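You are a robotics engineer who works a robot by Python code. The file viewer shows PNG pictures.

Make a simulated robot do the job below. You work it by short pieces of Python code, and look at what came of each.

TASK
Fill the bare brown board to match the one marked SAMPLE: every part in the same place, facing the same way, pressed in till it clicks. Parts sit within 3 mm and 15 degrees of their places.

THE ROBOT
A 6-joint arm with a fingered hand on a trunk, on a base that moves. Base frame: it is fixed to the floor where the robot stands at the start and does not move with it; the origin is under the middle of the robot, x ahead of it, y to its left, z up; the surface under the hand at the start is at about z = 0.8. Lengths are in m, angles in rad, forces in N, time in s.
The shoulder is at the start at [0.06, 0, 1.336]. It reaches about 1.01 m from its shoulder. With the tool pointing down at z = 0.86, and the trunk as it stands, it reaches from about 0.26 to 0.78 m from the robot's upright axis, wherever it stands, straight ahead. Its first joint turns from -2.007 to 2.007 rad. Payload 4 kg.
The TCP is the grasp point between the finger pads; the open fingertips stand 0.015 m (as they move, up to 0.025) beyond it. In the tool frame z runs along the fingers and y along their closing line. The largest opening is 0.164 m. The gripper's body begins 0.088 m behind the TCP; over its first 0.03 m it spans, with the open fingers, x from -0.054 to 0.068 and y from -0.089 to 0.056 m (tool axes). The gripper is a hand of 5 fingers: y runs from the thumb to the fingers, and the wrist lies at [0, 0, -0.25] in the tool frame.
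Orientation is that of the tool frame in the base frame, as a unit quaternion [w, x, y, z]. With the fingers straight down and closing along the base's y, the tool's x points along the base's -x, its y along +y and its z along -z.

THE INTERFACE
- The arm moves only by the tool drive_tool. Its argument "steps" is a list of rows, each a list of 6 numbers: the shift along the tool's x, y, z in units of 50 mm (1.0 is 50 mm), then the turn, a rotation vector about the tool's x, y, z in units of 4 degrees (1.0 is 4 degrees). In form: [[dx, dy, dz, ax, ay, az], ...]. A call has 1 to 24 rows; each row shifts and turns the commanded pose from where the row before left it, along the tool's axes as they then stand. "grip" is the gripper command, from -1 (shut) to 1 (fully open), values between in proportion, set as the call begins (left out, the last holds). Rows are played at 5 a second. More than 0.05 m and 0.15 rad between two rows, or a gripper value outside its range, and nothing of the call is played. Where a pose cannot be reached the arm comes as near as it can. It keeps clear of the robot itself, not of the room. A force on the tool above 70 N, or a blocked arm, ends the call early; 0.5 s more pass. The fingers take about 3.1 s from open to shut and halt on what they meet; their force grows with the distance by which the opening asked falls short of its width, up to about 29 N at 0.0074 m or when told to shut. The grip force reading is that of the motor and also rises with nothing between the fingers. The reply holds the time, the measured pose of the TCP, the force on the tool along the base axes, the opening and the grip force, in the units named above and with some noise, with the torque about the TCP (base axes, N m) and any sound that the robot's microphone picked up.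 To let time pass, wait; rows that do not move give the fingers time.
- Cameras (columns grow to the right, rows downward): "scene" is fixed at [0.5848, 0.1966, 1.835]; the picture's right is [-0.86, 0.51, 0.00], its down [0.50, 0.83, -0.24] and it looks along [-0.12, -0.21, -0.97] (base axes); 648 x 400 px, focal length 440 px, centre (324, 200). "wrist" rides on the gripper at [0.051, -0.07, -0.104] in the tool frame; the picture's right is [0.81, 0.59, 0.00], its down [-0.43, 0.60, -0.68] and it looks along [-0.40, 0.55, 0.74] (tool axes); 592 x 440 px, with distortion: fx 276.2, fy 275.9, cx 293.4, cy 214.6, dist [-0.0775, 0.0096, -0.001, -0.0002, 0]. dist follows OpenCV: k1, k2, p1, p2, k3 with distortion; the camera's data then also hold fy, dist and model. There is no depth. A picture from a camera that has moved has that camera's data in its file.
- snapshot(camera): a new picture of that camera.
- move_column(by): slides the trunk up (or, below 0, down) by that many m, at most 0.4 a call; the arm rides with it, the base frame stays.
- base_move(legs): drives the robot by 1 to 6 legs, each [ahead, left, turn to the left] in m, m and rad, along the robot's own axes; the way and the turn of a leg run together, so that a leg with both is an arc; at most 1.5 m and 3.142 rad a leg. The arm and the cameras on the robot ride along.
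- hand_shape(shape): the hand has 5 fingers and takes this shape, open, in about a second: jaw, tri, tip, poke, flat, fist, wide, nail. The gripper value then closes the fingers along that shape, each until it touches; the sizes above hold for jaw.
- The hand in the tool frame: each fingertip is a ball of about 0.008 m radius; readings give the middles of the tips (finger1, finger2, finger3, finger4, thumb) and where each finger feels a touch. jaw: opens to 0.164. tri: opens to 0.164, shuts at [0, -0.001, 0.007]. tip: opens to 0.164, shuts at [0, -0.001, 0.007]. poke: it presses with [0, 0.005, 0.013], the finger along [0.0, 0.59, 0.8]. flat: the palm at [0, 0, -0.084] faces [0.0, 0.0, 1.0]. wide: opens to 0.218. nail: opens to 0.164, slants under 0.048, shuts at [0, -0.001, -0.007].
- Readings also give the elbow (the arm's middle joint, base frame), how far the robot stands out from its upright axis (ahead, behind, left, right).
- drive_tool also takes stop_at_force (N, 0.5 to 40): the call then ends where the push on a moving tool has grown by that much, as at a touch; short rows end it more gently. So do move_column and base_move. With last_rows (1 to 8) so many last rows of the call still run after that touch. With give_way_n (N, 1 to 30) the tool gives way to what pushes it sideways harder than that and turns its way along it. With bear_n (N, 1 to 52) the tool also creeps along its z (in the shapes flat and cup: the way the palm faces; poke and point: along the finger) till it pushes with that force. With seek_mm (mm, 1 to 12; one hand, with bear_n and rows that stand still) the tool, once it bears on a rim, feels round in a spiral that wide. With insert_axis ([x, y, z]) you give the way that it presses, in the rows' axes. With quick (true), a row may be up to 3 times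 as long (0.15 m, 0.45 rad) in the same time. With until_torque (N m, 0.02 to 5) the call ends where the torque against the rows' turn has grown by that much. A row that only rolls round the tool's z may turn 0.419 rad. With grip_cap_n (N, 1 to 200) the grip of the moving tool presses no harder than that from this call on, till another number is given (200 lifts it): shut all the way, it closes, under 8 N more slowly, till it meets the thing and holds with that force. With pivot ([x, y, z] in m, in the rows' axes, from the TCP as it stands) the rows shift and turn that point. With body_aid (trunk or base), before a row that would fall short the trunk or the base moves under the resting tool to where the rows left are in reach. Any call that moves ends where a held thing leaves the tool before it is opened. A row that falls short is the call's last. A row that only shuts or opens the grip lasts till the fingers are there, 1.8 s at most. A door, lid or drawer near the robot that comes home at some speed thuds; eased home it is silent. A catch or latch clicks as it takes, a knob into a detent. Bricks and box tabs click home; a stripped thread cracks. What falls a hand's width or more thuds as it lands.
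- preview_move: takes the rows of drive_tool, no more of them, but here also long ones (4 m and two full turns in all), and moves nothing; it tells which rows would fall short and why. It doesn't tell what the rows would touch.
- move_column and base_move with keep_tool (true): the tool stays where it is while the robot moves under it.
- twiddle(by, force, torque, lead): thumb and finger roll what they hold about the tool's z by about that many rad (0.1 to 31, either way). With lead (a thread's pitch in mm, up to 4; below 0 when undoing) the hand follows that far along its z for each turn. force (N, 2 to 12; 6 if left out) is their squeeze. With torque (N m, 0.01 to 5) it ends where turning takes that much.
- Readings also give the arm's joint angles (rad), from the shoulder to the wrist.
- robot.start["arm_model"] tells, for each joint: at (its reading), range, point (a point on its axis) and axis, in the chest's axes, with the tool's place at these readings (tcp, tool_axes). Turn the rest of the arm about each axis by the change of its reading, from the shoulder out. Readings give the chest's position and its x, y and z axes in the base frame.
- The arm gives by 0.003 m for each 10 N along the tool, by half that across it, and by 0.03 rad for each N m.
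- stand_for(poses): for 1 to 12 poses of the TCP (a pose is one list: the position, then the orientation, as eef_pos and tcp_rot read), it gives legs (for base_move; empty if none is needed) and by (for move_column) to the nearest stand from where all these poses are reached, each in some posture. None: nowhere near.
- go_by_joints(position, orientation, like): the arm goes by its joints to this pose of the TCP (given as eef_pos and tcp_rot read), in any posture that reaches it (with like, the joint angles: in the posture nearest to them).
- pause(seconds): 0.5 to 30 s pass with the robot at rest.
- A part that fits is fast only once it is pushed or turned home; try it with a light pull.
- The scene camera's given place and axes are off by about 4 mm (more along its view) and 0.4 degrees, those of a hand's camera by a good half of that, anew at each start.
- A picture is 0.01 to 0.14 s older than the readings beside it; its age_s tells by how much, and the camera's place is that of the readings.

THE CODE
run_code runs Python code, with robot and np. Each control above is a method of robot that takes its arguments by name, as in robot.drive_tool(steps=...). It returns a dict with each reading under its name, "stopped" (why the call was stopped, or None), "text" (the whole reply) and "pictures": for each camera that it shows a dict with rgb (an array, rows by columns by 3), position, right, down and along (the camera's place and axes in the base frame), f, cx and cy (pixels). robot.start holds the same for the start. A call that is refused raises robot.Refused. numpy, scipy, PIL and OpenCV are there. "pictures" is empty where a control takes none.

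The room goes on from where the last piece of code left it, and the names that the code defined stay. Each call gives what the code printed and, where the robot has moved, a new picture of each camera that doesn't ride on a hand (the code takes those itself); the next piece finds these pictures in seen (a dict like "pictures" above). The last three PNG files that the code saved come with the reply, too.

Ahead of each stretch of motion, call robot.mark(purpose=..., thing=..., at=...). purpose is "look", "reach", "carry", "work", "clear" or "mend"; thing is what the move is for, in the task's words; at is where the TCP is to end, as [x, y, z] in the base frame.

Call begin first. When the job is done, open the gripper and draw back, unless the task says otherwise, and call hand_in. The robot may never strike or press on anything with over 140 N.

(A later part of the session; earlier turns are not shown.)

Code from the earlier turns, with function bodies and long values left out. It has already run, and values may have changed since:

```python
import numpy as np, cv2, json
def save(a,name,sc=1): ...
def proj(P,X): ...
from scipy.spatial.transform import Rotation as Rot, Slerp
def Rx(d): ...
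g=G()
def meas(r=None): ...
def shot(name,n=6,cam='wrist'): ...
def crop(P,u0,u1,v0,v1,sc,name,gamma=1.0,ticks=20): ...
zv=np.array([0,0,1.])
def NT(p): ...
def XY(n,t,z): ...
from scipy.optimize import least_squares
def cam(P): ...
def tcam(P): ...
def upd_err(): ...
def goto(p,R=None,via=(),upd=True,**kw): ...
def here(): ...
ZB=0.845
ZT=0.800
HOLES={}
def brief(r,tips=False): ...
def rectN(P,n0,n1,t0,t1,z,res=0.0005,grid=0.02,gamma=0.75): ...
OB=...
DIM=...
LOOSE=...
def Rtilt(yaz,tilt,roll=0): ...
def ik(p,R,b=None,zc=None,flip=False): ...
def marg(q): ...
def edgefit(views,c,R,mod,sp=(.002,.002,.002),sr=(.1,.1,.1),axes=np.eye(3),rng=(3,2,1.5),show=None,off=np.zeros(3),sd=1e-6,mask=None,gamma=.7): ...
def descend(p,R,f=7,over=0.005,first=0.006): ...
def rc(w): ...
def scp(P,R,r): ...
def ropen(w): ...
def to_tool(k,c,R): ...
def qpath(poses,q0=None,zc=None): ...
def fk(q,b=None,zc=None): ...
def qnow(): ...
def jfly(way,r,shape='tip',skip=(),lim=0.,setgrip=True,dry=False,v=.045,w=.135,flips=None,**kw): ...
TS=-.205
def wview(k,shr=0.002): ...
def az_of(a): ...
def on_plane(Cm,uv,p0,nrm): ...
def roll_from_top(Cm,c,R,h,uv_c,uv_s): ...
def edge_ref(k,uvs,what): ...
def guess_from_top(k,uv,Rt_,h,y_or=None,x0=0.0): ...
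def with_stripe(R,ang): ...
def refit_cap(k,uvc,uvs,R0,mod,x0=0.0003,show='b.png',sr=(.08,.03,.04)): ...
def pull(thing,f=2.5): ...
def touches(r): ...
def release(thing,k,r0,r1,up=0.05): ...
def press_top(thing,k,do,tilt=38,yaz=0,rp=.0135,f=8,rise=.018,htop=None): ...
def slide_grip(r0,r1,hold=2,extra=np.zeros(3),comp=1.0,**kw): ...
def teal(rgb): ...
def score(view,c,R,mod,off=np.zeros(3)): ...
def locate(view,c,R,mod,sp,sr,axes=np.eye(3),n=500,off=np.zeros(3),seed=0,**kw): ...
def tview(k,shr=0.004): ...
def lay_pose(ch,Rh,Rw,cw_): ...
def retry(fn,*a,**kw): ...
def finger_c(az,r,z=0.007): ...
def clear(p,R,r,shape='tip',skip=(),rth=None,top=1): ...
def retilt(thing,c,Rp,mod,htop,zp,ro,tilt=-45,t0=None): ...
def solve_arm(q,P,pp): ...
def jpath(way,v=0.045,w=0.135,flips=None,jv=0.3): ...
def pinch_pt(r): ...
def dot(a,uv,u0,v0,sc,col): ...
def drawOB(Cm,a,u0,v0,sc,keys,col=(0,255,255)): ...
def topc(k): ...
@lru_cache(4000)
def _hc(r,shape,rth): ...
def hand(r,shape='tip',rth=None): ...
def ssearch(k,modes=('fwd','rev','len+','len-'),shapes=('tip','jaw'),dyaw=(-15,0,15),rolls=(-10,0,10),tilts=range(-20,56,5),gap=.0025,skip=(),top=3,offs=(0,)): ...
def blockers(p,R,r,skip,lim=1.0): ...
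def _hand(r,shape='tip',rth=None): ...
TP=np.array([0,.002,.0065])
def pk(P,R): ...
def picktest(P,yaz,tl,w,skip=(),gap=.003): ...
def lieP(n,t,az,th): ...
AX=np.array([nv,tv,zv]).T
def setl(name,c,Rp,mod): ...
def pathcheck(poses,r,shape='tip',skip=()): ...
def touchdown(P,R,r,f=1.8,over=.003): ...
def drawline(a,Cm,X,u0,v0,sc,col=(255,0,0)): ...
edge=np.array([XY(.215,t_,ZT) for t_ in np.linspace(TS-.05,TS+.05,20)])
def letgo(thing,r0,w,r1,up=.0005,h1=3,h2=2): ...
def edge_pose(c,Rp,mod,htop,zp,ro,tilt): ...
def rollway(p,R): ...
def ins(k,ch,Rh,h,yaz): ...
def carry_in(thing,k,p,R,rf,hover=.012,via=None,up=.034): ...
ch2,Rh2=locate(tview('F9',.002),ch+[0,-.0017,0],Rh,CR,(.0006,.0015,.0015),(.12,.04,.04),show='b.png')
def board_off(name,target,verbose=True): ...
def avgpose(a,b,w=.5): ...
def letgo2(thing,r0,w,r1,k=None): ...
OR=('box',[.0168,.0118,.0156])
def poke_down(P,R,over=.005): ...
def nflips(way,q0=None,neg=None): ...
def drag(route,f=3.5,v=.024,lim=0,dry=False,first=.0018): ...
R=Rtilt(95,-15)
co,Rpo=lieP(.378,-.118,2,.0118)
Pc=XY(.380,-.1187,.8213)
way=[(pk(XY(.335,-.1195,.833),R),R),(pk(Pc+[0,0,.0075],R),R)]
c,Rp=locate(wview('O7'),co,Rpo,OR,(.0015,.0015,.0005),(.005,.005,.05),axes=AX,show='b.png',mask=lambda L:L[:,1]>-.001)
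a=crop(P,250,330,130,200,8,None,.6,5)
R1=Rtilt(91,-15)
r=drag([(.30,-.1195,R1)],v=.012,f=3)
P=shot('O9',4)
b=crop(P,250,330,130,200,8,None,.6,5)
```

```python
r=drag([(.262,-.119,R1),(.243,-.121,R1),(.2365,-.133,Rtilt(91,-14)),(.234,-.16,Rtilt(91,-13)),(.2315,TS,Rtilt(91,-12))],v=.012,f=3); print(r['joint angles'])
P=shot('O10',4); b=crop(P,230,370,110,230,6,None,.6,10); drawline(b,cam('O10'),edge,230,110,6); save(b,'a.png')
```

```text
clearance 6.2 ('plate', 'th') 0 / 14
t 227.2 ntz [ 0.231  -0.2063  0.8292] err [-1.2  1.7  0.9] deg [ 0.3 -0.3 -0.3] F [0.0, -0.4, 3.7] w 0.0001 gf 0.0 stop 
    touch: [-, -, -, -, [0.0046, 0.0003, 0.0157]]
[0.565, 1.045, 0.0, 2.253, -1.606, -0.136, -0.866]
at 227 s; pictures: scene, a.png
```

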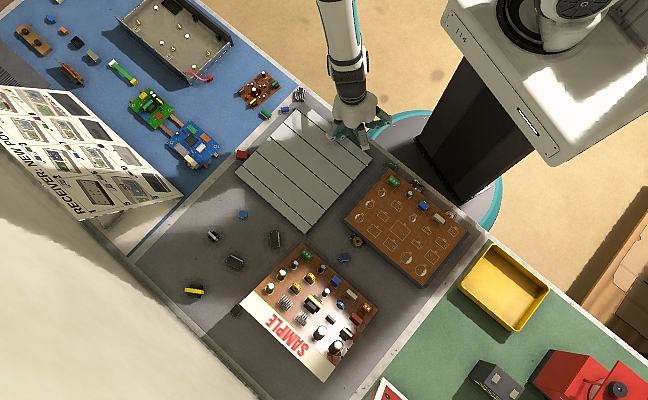

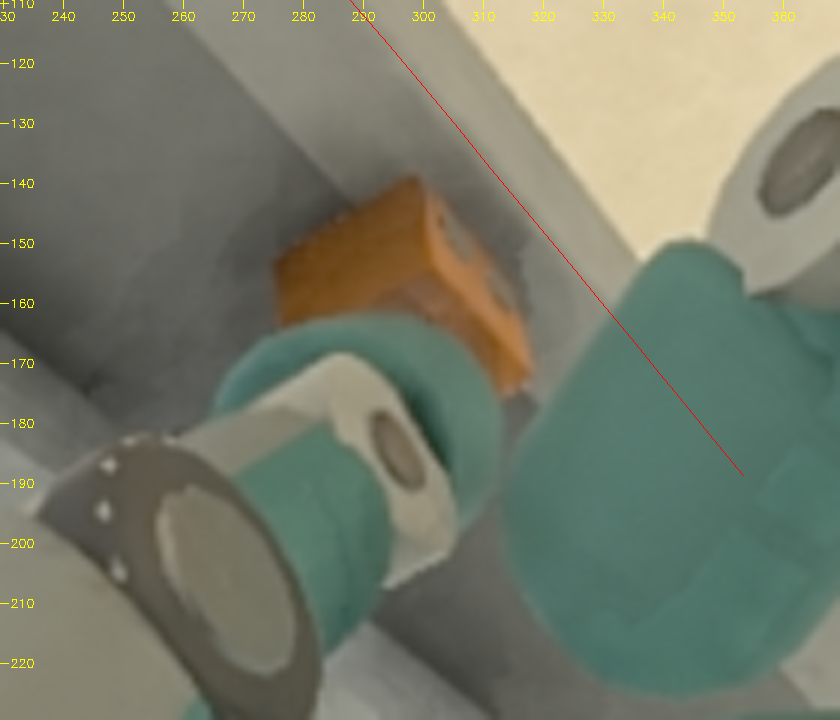

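```python
upd_err(); tp=NT(here()+g.R@TP); c,Rp=lieP(tp[0]-.003,tp[1],0,.0118)
c,Rp=locate(wview('O10'),c,Rp,OR,(.002,.002,.0005),(.005,.005,.06),axes=AX,show='b.png'); print(NT(c),az_of(-Rp[:,2]),tp)
print([NT(on_plane(cam('O10'),uv,np.array([0,0,ZT]),zv)).round(4) for uv in[(303,110),(336.5,153)]])
```

```text
coarse [ 0.3 -0.3  0.2] [-0.1 -0.  -0.9] 24.9
fit d [-0.  -0.2  0.1] rot [ 0.   0.5 -0.9] sd [0.2 0.3 0.4] [0.3 0.5 0.4] n 77 rms 0.39 dims [16.8 11.8 15.6]
[ 0.2282 -0.2035  0.8062] -1.7751478160019118 [ 0.2309 -0.203   0.8233]
[array([ 0.2096, -0.2238,  0.8   ]), array([ 0.2095, -0.1895,  0.8   ])]
at 227 s; pictures: b.png
```

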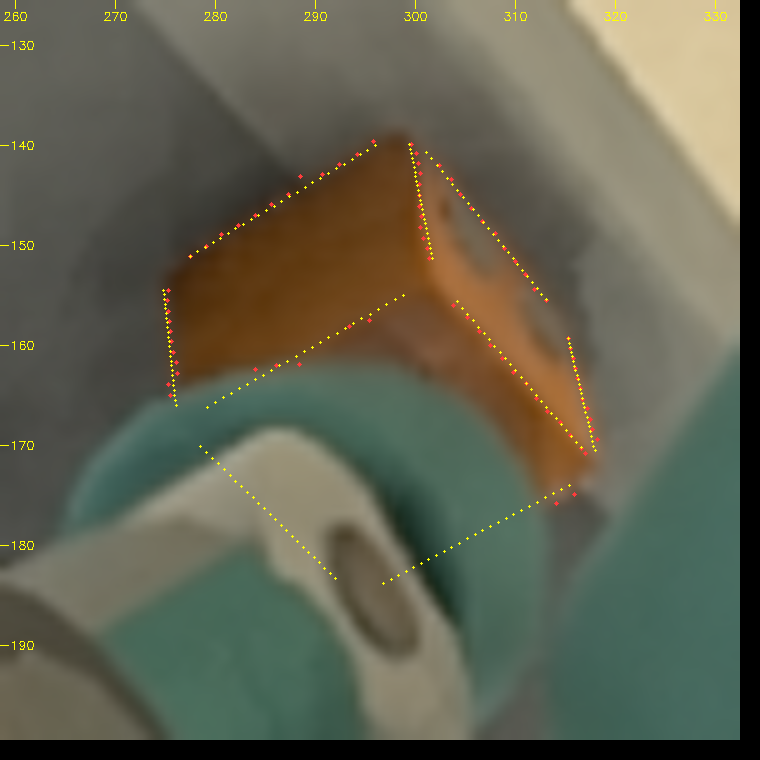

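```python
setl('orange',c,Rp,OR); ro=rc(.0168+.009)
Pk,R,p=edge_pose(c,Rp,OR,.003,.8115,ro,-55)
robot.mark(purpose='reach',thing='orange terminal',at=list(p))
Rq=Rtilt(25,-30); pq=XY(.205,-.21,.865); print(clear(pq,Rq,.09,top=2))
way=[(here()+[0,0,.018],g.R),(pq,Rq)]
r=jfly(way,0,'poke',flips=nflips(way),setgrip=False,skip=('lorange',),w=.145)
r=robot.hand_shape(shape='tip'); g.last=r; upd_err()
g.r0=.09; way=[(p+XY(-.006,0,.04),Rtilt(3,-48)),(p+XY(-.003,0,.02),R),(p+[0,0,.004],R)]
r=jfly(way,ro,flips=nflips(way),v=.009,w=.07); g.r0=None
P=shot('O11',6)
c,Rp=locate(wview('O11'),c,Rp,OR,(.001,.002,.0015),(.005,.005,.02),axes=AX,show='b.png'); print(NT(c),az_of(-Rp[:,2]),NT(pinch_pt(ro)),r['fingertips'])
a=crop(P,260,440,150,290,5,None,.7,10); drawline(a,cam('O11'),edge,260,150,5); save(a,'a.png')
```

```text
[(49.0, 'table', 'f4'), (49.4, 'plate', 'f4')]
clearance 27.6 ('plate', 'th') 0 / 11
t 230.6 ntz [ 0.206  -0.2114  0.8642] err [ 1.4 -1.  -0.8] deg [-0.1 -0.4 -0.1] F [0.5, -0.9, -0.8] w 0.0001 gf 0.1 stop 
clearance 2.9 ('lorange', 'f2') 12 / 13
t 234.6 ntz [ 0.2004 -0.2009  0.7942] err [-1.3  1.4 -1.8] deg [-0.3 -0.3 -0.1] F [-0.8, -0.7, -0.1] w 0.0548 gf 0.0 stop 
coarse [-0.2 -1.6 -0.3] [-0.1  0.  -0.4] 27.7
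fit d [ 0.3 -0.3 -0.1] rot [-0.   0.1 -0.5] sd [0.7 0.3 0.1] [0.3 0.3 0.5] n 60 rms 0.19 dims [16.8 11.8 15.6]
[ 0.2283 -0.2054  0.8059] -2.6832721917788844 [ 0.2226 -0.2016  0.8137] [[0.1114, -0.0366, -0.0088], [0.0198, 0.0289, 0.0064], [-0.021, 0.029, 0.0073], [-0.1125, -0.0367, -0.0114], [0.0002, -0.0363, 0.0068]]
at 235 s; pictures: scene, b.png, a.png
```

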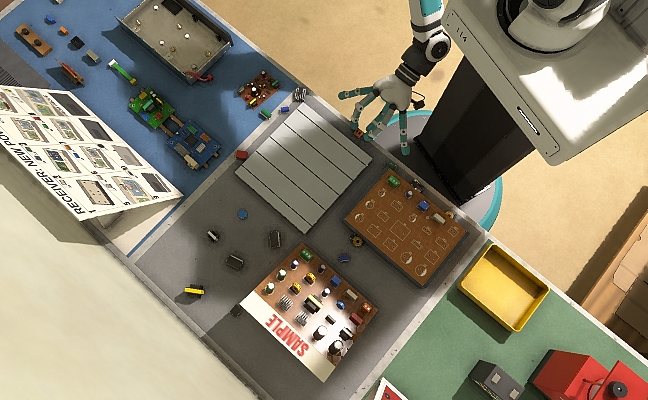

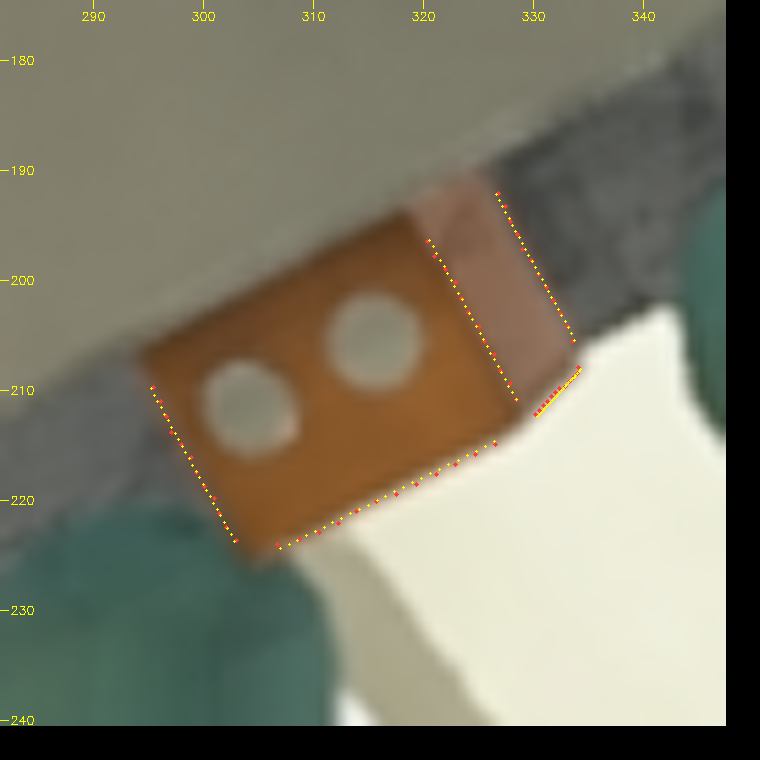

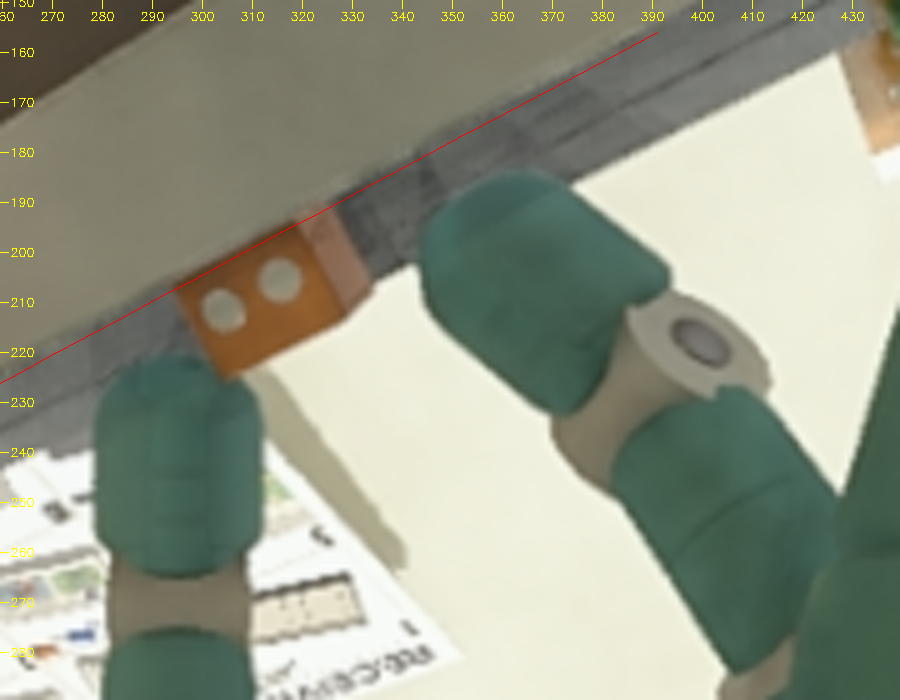

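```python
def edge_grab(thing,c,Rp,mod,ro,htop,zp,tilt,tag,w=None,sq=.003):
    w=w or mod[1][0]; Pk,R,p=edge_pose(c,Rp,mod,htop,zp,ro,tilt); rl=rc(w)-sq
    r=goto(p,R,via=[(p+[0,0,.003],R)],v=.004,hold=1)
    if np.linalg.norm(here()-p)>.0012: r=goto(p,R,v=.004)
    r=slide_grip(ro,rl,hold=2,extra=np.array([0,0,.0002]))
    P=shot(tag+'a',4)
    robot.mark(purpose='carry',thing=thing,at=list(here()+[0,0,.028]))
    r=retry(goto,here()+XY(-.002,0,.028),v=.01)
    P2=shot(tag+'b',6); save(np.hstack([crop(P,260,400,150,270,5,None,.7,10),crop(P2,260,400,150,270,5,None,.7,10)]),'a.png')
    return to_tool(tag+'a',c,Rp)
ch,Rh=edge_grab('orange terminal',c,Rp,OR,ro,.003,.809,-55,'O12'); del OB['lorange']
ch,Rh=locate(tview('O12b',.002),ch,Rh,OR,(.0008,.002,.002),(.15,.04,.04),show='b.png'); print(ch,Rh.round(3))
g.rf=rc(.0168)-.005
p,R=ins('J16',ch,Rh,.0156,180); print(clear(p,R,g.rf,top=3),ik(p,R))
for b in[(-.013,-.012,0),(-.10,-.04,0),(-.15,-.05,0),(-.05,-.12,0),(-.1,-.1,0),(0,-.16,0)]:
    q=ik(p,R,b); q2=ik(p+[0,0,.035],R,b); print(b,q.round(2),round(marg(q),2),round(marg(q2),2),'| high',round(marg(ik(p+[0,0,.035],R,b,1.45)),2))
```

```text
t 235.7 ntz [ 0.2017 -0.2051  0.7913] err [ 0.6 -0.8  1.8] deg [-0.2 -0.2  0.1] F [0.1, -0.7, 0.1] w 0.0548 gf 0.1 stop 
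t 236.4 ntz [ 0.2003 -0.2051  0.7884] err [-0.7 -1.3 -1.1] deg [-0.2 -0.2  0.1] F [0.7, -0.3, 0.6] w 0.0548 gf 0.0 stop 
t 237.9 ntz [ 0.2069 -0.2036  0.7967] err [1.  2.2 1. ] deg [-0.1 -0.4  0.1] F [1.9, 1.3, 5.0] w 0.0353 gf 0.1 stop 
    mean force: [0.57, 0.1, 2.93]
    touch: [-, [0.0101, 0.0165, 0.0079], [-0.0123, 0.0158, 0.0084], -, -]
t 239.4 ntz [ 0.2037 -0.204   0.8239] err [0.  1.4 0.2] deg [-0.3 -0.   0. ] F [0.5, 0.7, -0.1] w 0.0336 gf 0.2 stop 
    touch: [-, [0.0096, 0.0209, 0.0073], [-0.0089, 0.0205, 0.007], -, -]
coarse [0.4 0.6 0.1] [-0.4 -1.7 -1. ] 26.7
fit d [ 1.2 -0.1 -0.9] rot [-1.7  3.1 -2.8] sd [0.7 0.8 1.2] [2.2 1.7 1.3] n 45 rms 0.46 dims [16.8 11.8 15.6]
[0.0007 0.0202 0.0117] [[-0.998  0.039 -0.056]
 [ 0.064  0.805 -0.589]
 [ 0.023 -0.592 -0.806]]
ins yaz 175.4 tilt 36.1 roll -3.2 pinch h 12.6
[(4.8, 'holder', 'f2'), (5.2, 'bF17', 'f2'), (30.6, 'bC19', 'f1')] [-1.2177  1.145   0.      2.511   0.5547 -1.0316 -2.593 ]
(-0.013, -0.012, 0) [-1.22  1.15  0.    2.51  0.55 -1.03 -2.59] 0.05 -0.03 | high 0.26
(-0.1, -0.04, 0) [-0.91  1.07  0.    2.39  0.41 -0.91 -2.84] 0.17 0.1 | high 0.2
(-0.15, -0.05, 0) [-0.79  1.05  0.    2.3   0.35 -0.82 -2.93] 0.08 0.05 | high 0.1
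(-0.05, -0.12, 0) [-1.23  1.05  0.    2.29  0.72 -0.77 -2.83] 0.17 0.12 | high 0.22
(-0.1, -0.1, 0) [-1.04  1.04  0.    2.28  0.57 -0.78 -2.88] 0.12 0.08 | high 0.17
(0, -0.16, 0) [-1.42  1.04  0.    2.22  0.94 -0.7  -2.88] 0.12 0.07 | high 0.2
at 239 s; pictures: scene, a.png, b.png
```

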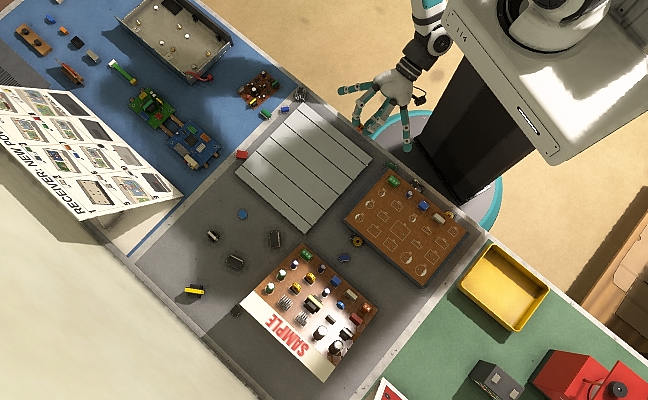

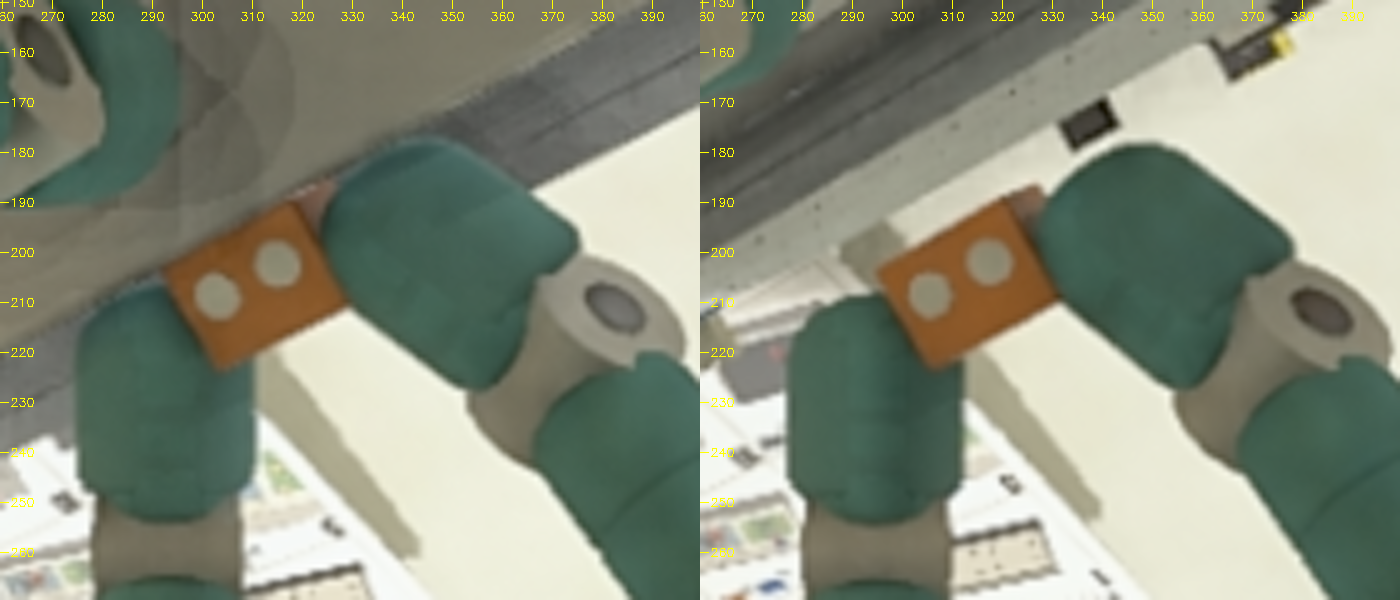

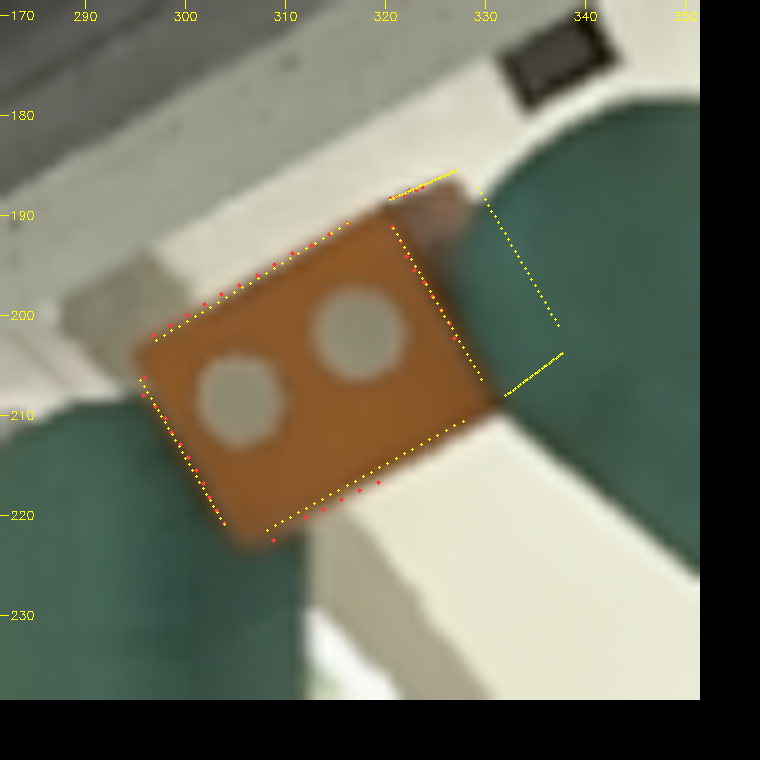

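```python
Cw=cam('F9'); d9=board_off('F9','J16',False)
print([(NT(on_plane(Cw,uv,np.array([0,0,ZB]),zv)-d9)-[*HOLES['J16'][:2],0]).round(4) for uv in[(380.3,163.2),(395.3,186.7)]])
ch,Rh=edgefit([tview('O12b',.002)],ch*[0,1,1],Rh,OR,sp=(.0005,.001,.001),sr=(.08,.03,.03),rng=(2,1.5,1.5),show='b.png',sd=.001); print(ch,Rh.round(3))
for zc in(1.40,1.43,1.455):
    print(zc,[round(marg(ik(a,b,None,zc)),2) for a,b in[(p,R),(p+[0,0,.035],R),(XY(.32,-.02,.92),Rtilt(70,10)),(XY(.32,.08,.92),Rtilt(130,20)),(scp(XY(.223,TS,.809),Rtilt(0,-55),.03),Rtilt(0,-55)),(XY(.31,-.06,.885),Rtilt(0,35)),(XY(.35,.07,.885),Rtilt(0,35)),(XY(.47,.16,.83),Rtilt(-20,32)),(XY(.45,-.39,.82),Rtilt(-56,20))]])
```

```text
[array([-0.0078, -0.0099,  0.845 ]), array([ 0.0078, -0.0094,  0.845 ])]
fit d [0.4 0.4 0.2] rot [ 0.3 -0.   0.9] sd [0.4 0.6 0.8] [2.6 1.5 1.2] n 46 rms 0.2 dims [16.7 12.6 15.4]
[0.0004 0.0206 0.0119] [[-0.999  0.025 -0.046]
 [ 0.048  0.809 -0.585]
 [ 0.023 -0.587 -0.809]]
1.4 [np.float64(0.22), np.float64(0.13), np.float64(0.25), np.float64(0.24), np.float64(0.47), np.float64(0.71), np.float64(0.61), np.float64(0.44), np.float64(0.4)]
1.43 [np.float64(0.3), np.float64(0.21), np.float64(0.31), np.float64(0.3), np.float64(0.47), np.float64(0.74), np.float64(0.62), np.float64(0.43), np.float64(0.38)]
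1.455 [np.float64(0.34), np.float64(0.27), np.float64(0.37), np.float64(0.36), np.float64(0.47), np.float64(0.75), np.float64(0.63), np.float64(0.41), np.float64(0.22)]
at 239 s; pictures: b.png
```

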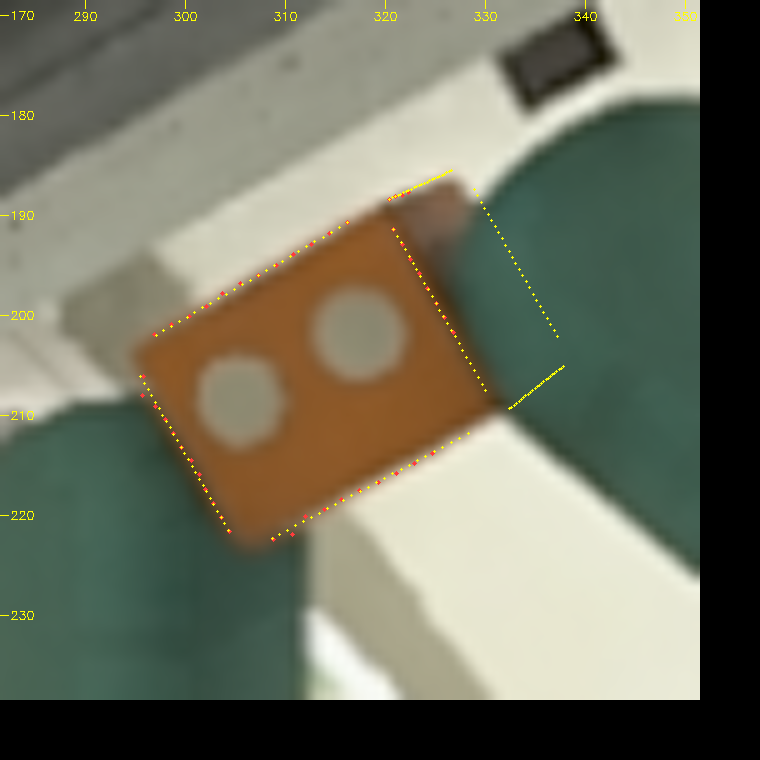

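```python
OR=('box',[.0166,.0126,.0155]); DIM['J16']=(16.6,12.6,15.5)
robot.mark(purpose='carry',thing='orange terminal',at=list(p))
r=robot.move_column(by=.08); g.last=r; g.p=g.p+[0,0,.08]; brief(r); upd_err(); print(r['chest position'])
p,R=ins('J16',ch+[0,-.0016,0],Rh,.0155,180); p=p+XY(.0005,.002,0)
way=[(XY(.275,-.11,.92),Rtilt(25,0)),(XY(.32,0,.92),Rtilt(85,12)),(XY(.32,.09,.915),Rtilt(145,24)),(p+[0,0,.03],R),(p+[0,0,.012],R)]
fl=nflips(way); print(qnow().round(2),[ik(a,b,flip=f).round(2) for (a,b),f in zip(way,fl)])
ps=jfly(way,g.rf,flips=fl,dry=True,w=.147)
```

```text
t 241.0 ntz [ 0.2044 -0.2041  0.9041] err [0.7 0.2 0.2] deg [-0.1 -0.3  0. ] F [-0.1, 0.2, -0.2] w 0.0337 gf 0.1 stop 
    touch: [-, [0.0081, 0.0202, 0.0061], [-0.0084, 0.0202, 0.007], -, -]
[-0.0162, -0.016, 1.4173]
ins yaz 176.6 tilt 35.8 roll -2.7 pinch h 12.1
[ 1.49  1.48  0.    2.22 -1.36 -0.97 -0.68] [array([ 0.04,  1.02,  0.  ,  2.39,  0.  , -0.27, -0.78]), array([-0.57,  1.02,  0.  ,  2.28,  1.16, -0.21, -2.36]), array([-1.03,  1.1 ,  0.  ,  2.31,  0.87, -0.54, -2.62]), array([-1.22,  1.31,  0.  ,  2.38,  0.54, -1.05, -2.59]), array([-1.22,  1.36,  0.  ,  2.33,  0.54, -1.06, -2.58])]
clearance 10.8 ('bF17', 'f2') 28 / 29
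every row is in reach
fingertips at the last pose, as now bent (base frame): [[0.277, 0.07, 0.939], [0.256, 0.175, 0.899], [0.262, 0.204, 0.898], [0.324, 0.29, 0.938], [0.299, 0.181, 0.918]] 29
at 241 s; pictures: scene
```

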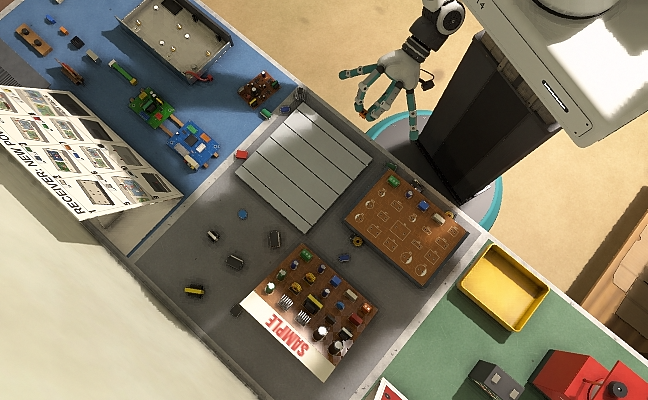

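```python
r=jfly(way,g.rf,flips=fl,w=.147); print(r['joint angles'])
P=shot('O13',6); do=board_off('O13','J16')
ch2,Rh2=locate(tview('O13',.002),ch+[0,-.0016,0],Rh,OR,(.0006,.0015,.0015),(.1,.04,.04),show='b.png'); print(ch2,Rh2.round(3))
save(crop(P,230,410,130,290,5,None,.7,10),'a.png'); print(r['fingertips'])
```

```text
clearance 10.8 ('bF17', 'f2') 28 / 29
Traceback (most recent call last):
  File "code150", line 1, in <module>
    r=jfly(way,g.rf,flips=fl,w=.147); print(r['joint angles'])
  File "code55", line 27, in jfly
    rr=play(ps,**kw)
  File "code23", line 7, in play
    if 'every row is in reach' not in pv['text']: raise RuntimeError('preview: '+pv['text'])
                                                  ^^^^^^^^^^^^^^^^^^^^^^^^^^^^^^^^^^^^^^^^^^
RuntimeError: preview: would fall short: row 1, 2, 3, 4 (row 1: the arm would meet the robot's body; short by 0.008 m and 0.14 rad; no clear posture reaches the last pose from here; it does with the base 0.071 m ahead and 0.071 to the left; it does with the tool turned by [0.07, -0.244, -0.017] rad about the base axes; with body_aid the robot looks for a place from which the rows are in reach)
fingertips at the last pose, as now bent (base frame): [[0.298, 0.101, 0.91], [0.237, 0.187, 0.867], [0.229, 0.214, 0.868], [0.234, 0.316, 0.919], [0.266, 0.209, 0.892]]
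at 247 s; pictures: scene
```

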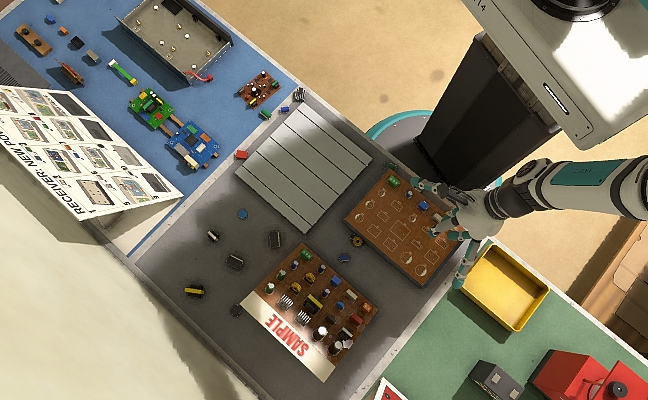

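```python
upd_err(); brief(g.last,True)
def pose7(p,R): q=Rot.from_matrix(R).as_quat(); return list(map(float,p))+[float(q[3]),*map(float,q[:3])]
s=robot.stand_for(poses=[pose7(here(),g.R),pose7(p+[0,0,.03],R),pose7(p-[0,0,.005],R),pose7(p+XY(-.01,0,-.005),R@Rx(4))]); print({k:v for k,v in s.items() if k!='pictures'})
for b in[(-.063,-.028,0),(-.08,-.033,0),(-.07,-.012,0),(-.06,-.06,0)]:
    q=ik(p,R,b); pw_=p-.25*R[:,2]; print(b,q.round(2),(pw_[:2]-b[:2]).round(3),pw_[2].round(3))
```

```text
t 246.6 ntz [0.3169 0.0951 0.9129] err [0. 0. 0.] deg [-0.3 -0.2 -0. ] F [0.5, -0.3, 0.8] w 0.0298 gf 0.0 stop 
    touch: [-, [0.0091, 0.0191, 0.006], [-0.0095, 0.0187, 0.0072], -, -]
    tips [[0.1119, -0.0372, -0.0109], [0.014, 0.0187, 0.0076], [-0.014, 0.0193, 0.0067], [-0.1129, -0.0357, -0.0108], [-0.001, -0.0228, 0.0068]] q [-1.077, 1.122, 0.0, 2.314, 0.845, -0.602, -2.628]
{'stopped': None, 'text': 'legs: [[-0.075, 0.0, 0.0]]\nby: 0.0', 'legs': [[-0.075, 0.0, 0.0]], 'by': 0.0}
(-0.063, -0.028, 0) [-1.02  1.36  0.    2.24  0.45 -1.02 -2.73] [0.168 0.181] 1.076
(-0.08, -0.033, 0) [-0.97  1.34  0.    2.22  0.42 -0.99 -2.78] [0.185 0.186] 1.076
(-0.07, -0.012, 0) [-0.95  1.37  0.    2.25  0.39 -1.05 -2.76] [0.175 0.165] 1.076
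(-0.06, -0.06, 0) [-1.1   1.33  0.    2.19  0.52 -0.94 -2.74] [0.165 0.213] 1.076
at 247 s; pictures: scene
```

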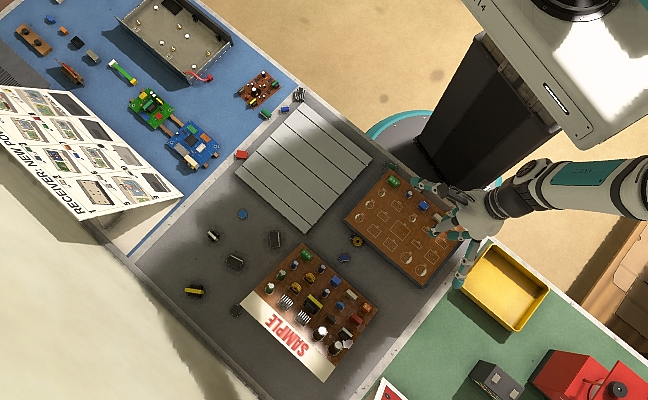

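```python
robot.mark(purpose='carry',thing='orange terminal',at=list(p))
r=robot.base_move(legs=[[-.075,0,0]],keep_tool=True); g.last=r; brief(r); print(r['robot x, y, heading'],r['chest position'])
pm,Rm=meas(); g.p=pm; g.e=np.zeros(3); print('rot diff',np.degrees(Rot.from_matrix(Rm@g.R.T).as_rotvec()))
way=[(p+[0,0,.028],R),(p+[0,0,.012],R)]
r=jfly(way,g.rf,flips=nflips(way),setgrip=False,w=.12); print(r['joint angles'])
P=shot('O13',6); do=board_off('O13','J16')
ch2,Rh2=locate(tview('O13',.002),ch+[0,-.0016,0],Rh,OR,(.0006,.0015,.0015),(.1,.04,.04),show='b.png'); print(ch2,Rh2.round(3))
save(crop(P,230,410,130,290,5,None,.7,10),'a.png'); print(r['fingertips'])
```

```text
t 249.1 ntz [0.3178 0.0948 0.912 ] err [ 0.9  0.  -0.9] deg [-0.2 -0.1 -0.1] F [-0.5, 0.6, 1.0] w 0.0291 gf 0.0 stop 
    touch: [-, [0.0093, 0.0186, 0.0062], [-0.009, 0.0181, 0.0069], -, -]
[-0.0921, -0.0112, 0.002] [-0.0909, -0.0113, 1.418]
rot diff [-0.2158 -0.1195 -0.0687]
clearance 10.8 ('bF17', 'f2') 6 / 7
t 251.8 ntz [0.293  0.1189 0.8863] err [-0.8  0.   0.7] deg [-0.5 -0.2 -0.3] F [0.2, 0.0, -0.3] w 0.0289 gf 0.1 stop 
    touch: [-, [0.0069, 0.0185, 0.007], [-0.0087, 0.0185, 0.007], -, -]
[-0.89, 1.311, 0.0, 2.269, 0.372, -1.025, -2.806]
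board offset mm [0.79 3.2 ] [('C11', -1, [0.7, 2.9]), ('V12', 1, [0.9, 3.5]), ('V12', -1, [0.8, 3.4]), ('L6', 1, [1.1, 3.2]), ('L6', -1, [1.0, 3.5]), ('D7', 1, [0.5, 3.0]), ('D7', -1, [0.4, 2.8]), ('C13', -1, [0.7, 3.1]), ('C1', -1, [1.1, 3.7])]
coarse [-0.1 -1.2  0.8] [ 3.2 -1.2 -0.5] 27.3
fit d [ 1.6 -1.5 -2.4] rot [ 1.   2.3 -3.3] sd [0.7 0.9 1.2] [1.1 1.7 1.1] n 55 rms 0.4 dims [16.6 12.6 15.5]
[0.0019 0.0163 0.0103] [[-0.993  0.071 -0.099]
 [ 0.113  0.847 -0.52 ]
 [ 0.047 -0.527 -0.848]]
[[0.1119, -0.0372, -0.0109], [0.014, 0.0187, 0.0076], [-0.0138, 0.0188, 0.0068], [-0.1129, -0.0357, -0.0108], [-0.001, -0.0228, 0.0068]]
at 252 s; pictures: scene, b.png, a.png
```

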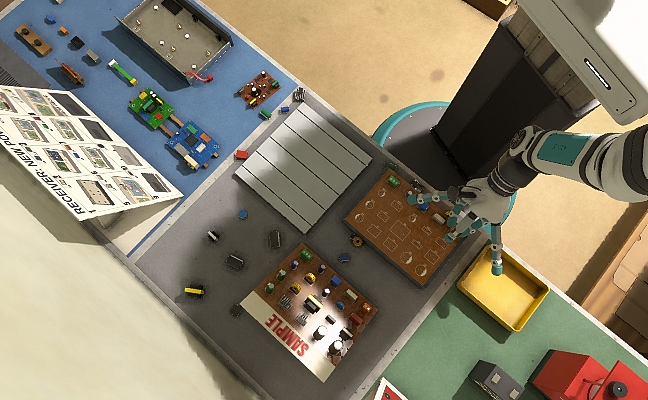

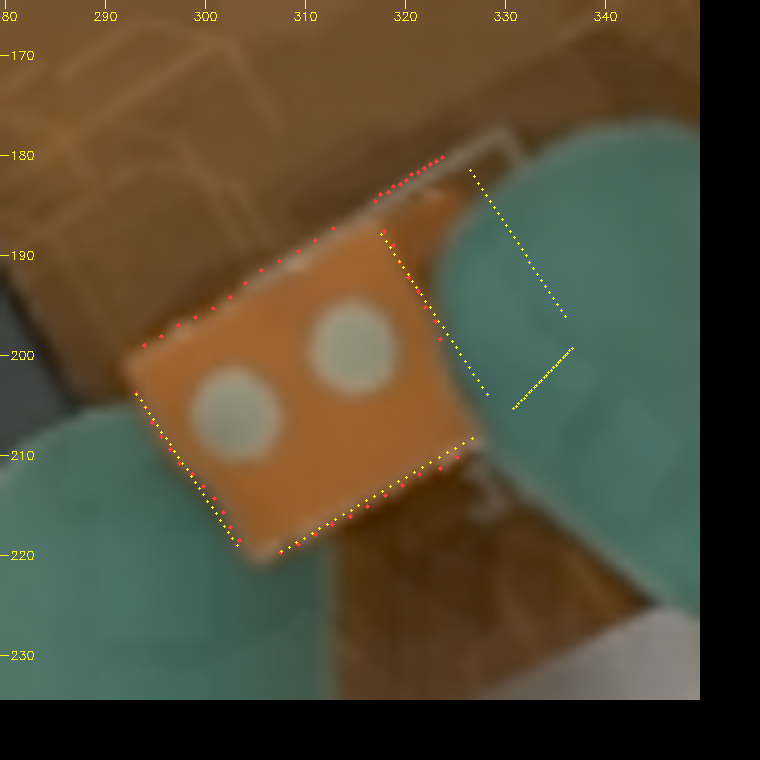

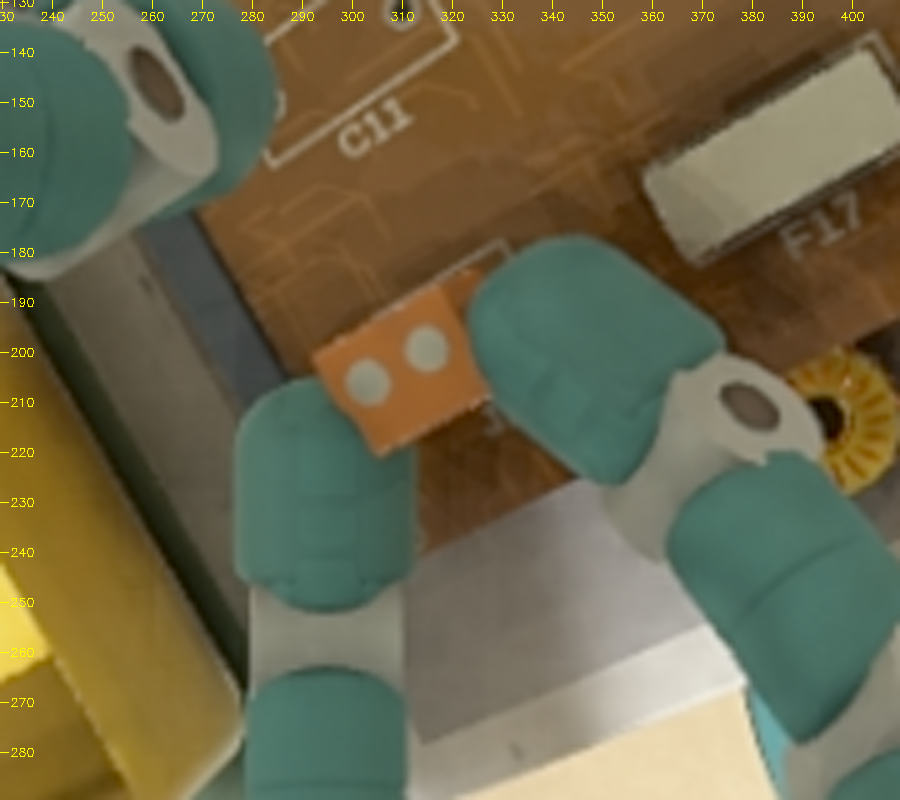

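```python
def shiftfit(k0,k1,c0,R0,uv0,uv1,h,sp=(.0004,.003,.0008),sr=(.03,.02,.03)):
    """points on the top face (part z=+h/2) seen at uv0 in k0 and at uv1 in k1"""
    top=c0+R0[:,2]*h/2; L=np.array([R0.T@(on_plane(tcam(k0),u,top,R0[:,2])-c0) for u in uv0])
    mk=lambda x:(c0+x[:3],Rot.from_rotvec(x[3:]).as_matrix()@R0)
    res=lambda x:np.r_[((proj(tcam(k1),mk(x)[0]+L@mk(x)[1].T)-uv1)/.3).ravel(),x[:3]/sp,x[3:]/sr]
    s=least_squares(res,np.zeros(6),x_scale=[1e-3]*3+[.02]*3); print('res',s.fun.round(1),(s.x[:3]*1e3).round(1),np.degrees(s.x[3:]).round(1)); return mk(s.x)
ch2,Rh2=shiftfit('O12b','O13',ch,Rh,[(305.3,208.5),(317.4,201.8),(294.2,203.4),(319.6,188.9),(306.3,224.2)],np.array([(303.1,206.0),(314.8,199.3),(291.8,200.8),(316.6,186.4),(305,221.2)]),.0155)
print(ch2,Rh2.round(3),proj(tcam('O13'),ch2+Rh2@(np.array([-1,-1,-1])*OR[1]/2)))
p,R=ins('J16',ch2,Rh2,.0155,180)
robot.mark(purpose='work',thing='orange terminal',at=list(p+do))
r=descend(p+do,R,f=8)
P=shot('O14',6); save(crop(P,250,390,150,270,6,None,.7,10),'a.png')
```

```text
res [ 0.  -0.2  0.4 -0.7  0.5  0.8  0.4 -0.8 -1.3  1.1  0.  -0.7  1.   1.2  0.9 -1.1] [ 0.  -2.   0.8] [ 2.   1.  -1.8]
[0.0004 0.0186 0.0127] [[-0.996  0.041 -0.079]
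 [ 0.078  0.828 -0.555]
 [ 0.043 -0.559 -0.828]] [325.279  181.3894]
ins yaz 174.6 tilt 33.7 roll -4.5 pinch h 12.6
t 254.6 ntz [0.2933 0.1189 0.8702] err [-0.6 -0.3  1.5] deg [-0.3 -0.  -0. ] F [-1.0, -1.5, 7.0] w 0.0287 gf 0.0 stop 
    touch: [-, [0.008, 0.0174, 0.008], [-0.0087, 0.0172, 0.0067], -, -]
    heard: snap
vs seat (n,t,z mm) [-0.6 -0.1 -3.5]
at 255 s; pictures: scene, a.png
```

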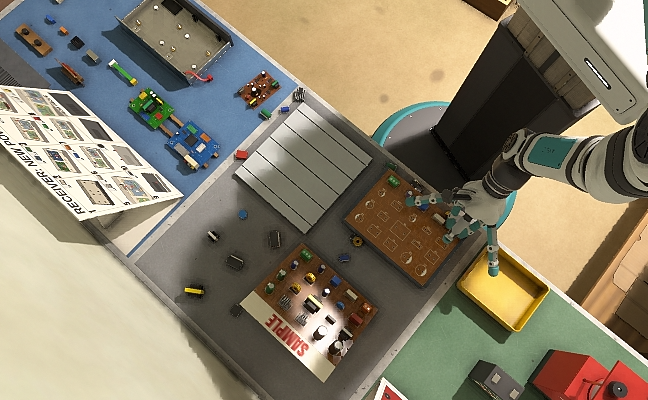

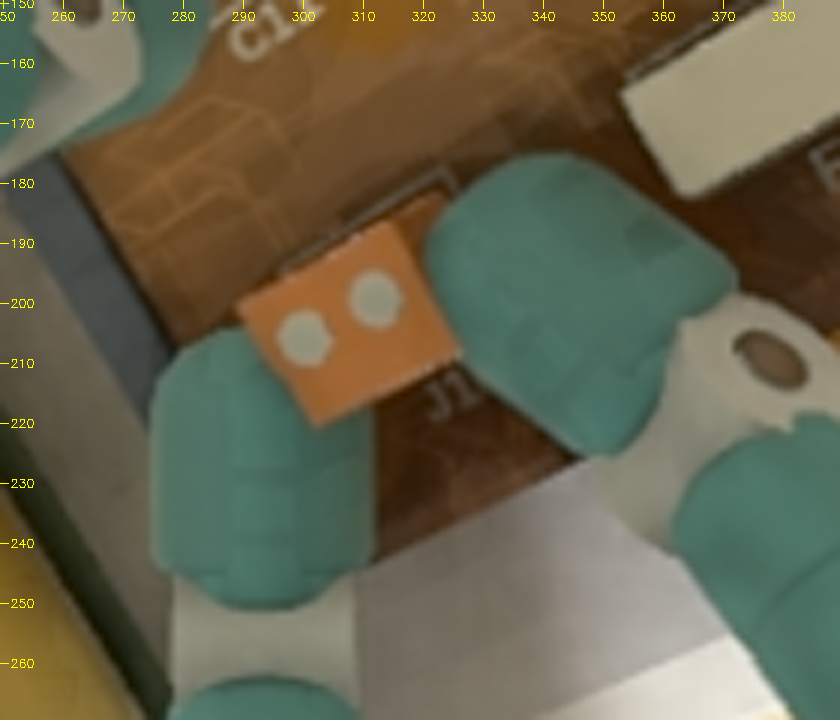

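```python
r=letgo2('orange terminal',g.rf,.0166,.0322,'J16')
P=shot('O15',6); save(crop(P,250,410,150,290,6,None,.7,10),'a.png')
for k_ in('torF','grF','hsF'): print(k_,LOOSE[k_])
ssearch('torF',top=2,dyaw=(-15,0,15),tilts=range(-50,56,10),rolls=(0,),shapes=('tip',))
```

```text
t 255.7 ntz [0.2976 0.1177 0.8733] err [ 1.1 -0.7  1. ] deg [-0.3 -0.1 -0. ] F [1.0, -1.1, 2.8] w 0.0368 gf 0.1 stop 
    mean force: [0.72, -0.33, 3.69]
    touch: [-, [0.0092, 0.0222, 0.0069], [-0.0095, 0.0224, 0.0068], -, -]
t 257.0 ntz [0.2997 0.1186 0.8739] err [ 0.3  0.1 -1. ] deg [-0.3 -0.1 -0. ] F [0.1, 0.6, 2.8] w 0.0425 gf 0.2 stop 
    mean force: [1.05, 0.12, 2.66]
    touch: [-, [0.0075, 0.0251, 0.006], [-0.0099, 0.0236, 0.0062], -, -]
t 258.3 ntz [0.2997 0.1188 0.8744] err [-0.4  0.2 -0.9] deg [-0.3 -0.  -0. ] F [-0.3, 0.4, 1.8] w 0.0483 gf 0.0 stop 
    mean force: [-0.05, 0.51, 1.43]
    touch: [-, [0.0175, 0.0339, 0.0119], -, -, -]
t 258.9 ntz [0.2998 0.1188 0.8744] err [-0.3  0.2 -0.9] deg [-0.3 -0.1 -0. ] F [-0.2, -0.5, 0.4] w 0.048 gf 0.1 stop 
    mean force: [-0.36, 0.75, 1.25]
    touch: [-, [0.017, 0.0304, 0.0163], -, -, -]
x [20.  18.9] want 18.9 touch no pop
torF ('L14', 0.24, 0.095, 90)
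grF ('C5', 0.245, -0.089, -70)
hsF ('Q3', 0.245, -0.016, -103)
torF fwd tip [(15, 0, 50, 0, (-13.0, 'holder', 'f3')), (15, 0, 40, 0, (-13.4, 'holder', 'f3'))]
torF rev tip [(-15, 0, 50, 0, (-13.3, 'holder', 'f2')), (-15, 0, 40, 0, (-14.1, 'holder', 'f2'))]
torF len+ tip [(0, 0, 50, 0, (-2.8, 'bF17', 'th')), (15, 0, 50, 0, (-6.5, 'bJ16', 'th'))]
torF len- tip [(0, 0, -50, 0, (2.8, 'table', 'f2')), (0, 0, -40, 0, (2.8, 'table', 'f2'))]
at 259 s; pictures: scene, a.png
```

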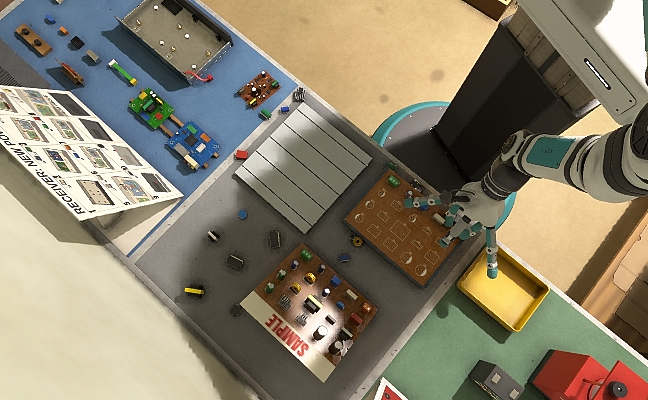

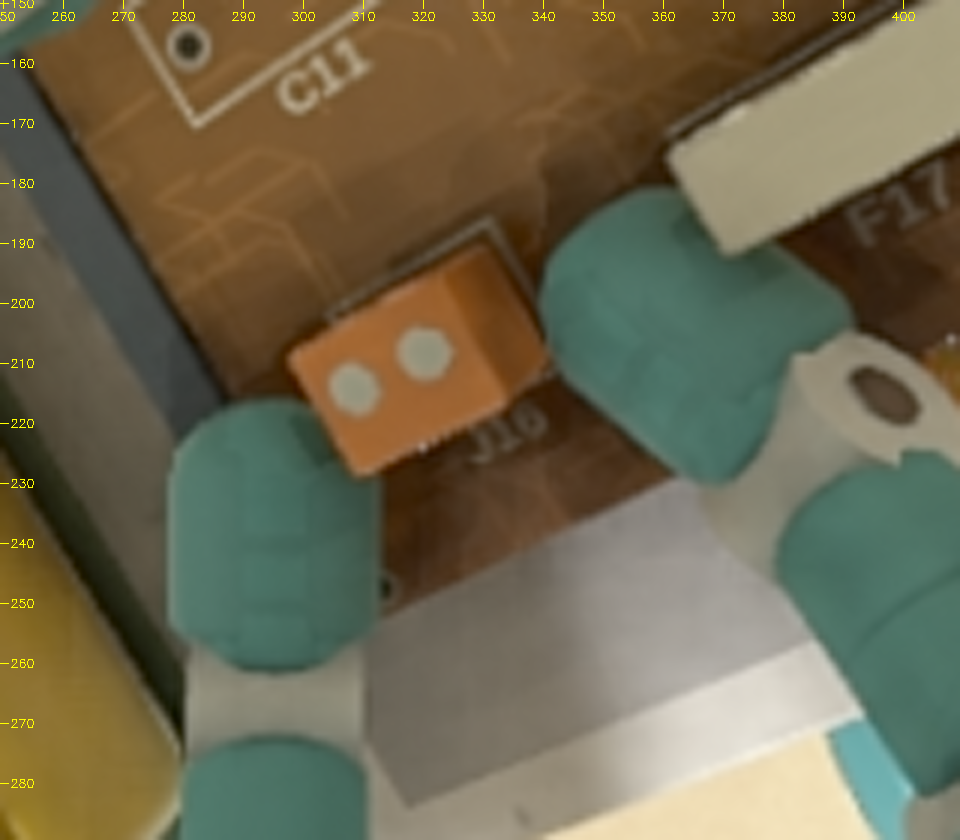

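```python
a=rectN(cam('F9'),.215,.275,.065,.125,.811,res=.0001,grid=.01); b=rectN(cam('F11'),.215,.275,.065,.125,.811,res=.0001,grid=.01)
save(np.hstack([a,b]),'a.png')
save(np.hstack([crop(g.pics['F9'],315,395,100,170,8,None,.6,10),crop(g.pics['O1'],295,375,60,130,8,None,.6,10)]),'b.png')
for tl in(-15,-20,-25,-30,-35,-40):
    R_=Rtilt(0,tl); r1=rc(.0245+.008); p_=scp(XY(.240,.096,.8098),R_,r1); pv=robot.stand_for(poses=[pose7(p_,R_),pose7(p_+[0,0,.05],R_)])
    print(tl,clear(p_,R_,r1,skip=('ltorF','table'),top=2),ik(p_,R_).round(2),pv['text'])
```

```text
-15 [(4.6, 'holder', 'f2'), (20.6, 'bJ16', 'f2')] [-0.81  1.44  0.    2.18  0.19 -0.73  0.34] legs: []
by: 0.0
-20 [(7.8, 'holder', 'f2'), (24.3, 'bJ16', 'f2')] [-0.86  1.49  0.    2.18  0.24 -0.85  0.36] legs: []
by: 0.0
-25 [(10.2, 'holder', 'f2'), (27.6, 'bJ16', 'f2')] [-0.92  1.54  0.    2.17  0.3  -0.96  0.39] legs: []
by: 0.0
-30 [(12.0, 'holder', 'f3'), (30.1, 'bJ16', 'f2')] [-0.99  1.6   0.    2.15  0.37 -1.06  0.43] legs: [[0.0, 0.075, 0.0]]
by: 0.0
-35 [(12.0, 'holder', 'f3'), (32.6, 'bJ16', 'f2')] [-1.07  1.66  0.    2.12  0.45 -1.15  0.47] legs: [[0.0, 0.075, 0.0]]
by: 0.0
-40 [(12.0, 'holder', 'f2'), (34.6, 'bJ16', 'f2')] [-1.16  1.72  0.    2.08  0.54 -1.22  0.51] legs: [[-0.075, 0.0, 0.0]]
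by: 0.0
at 259 s; pictures: scene, a.png, b.png
```

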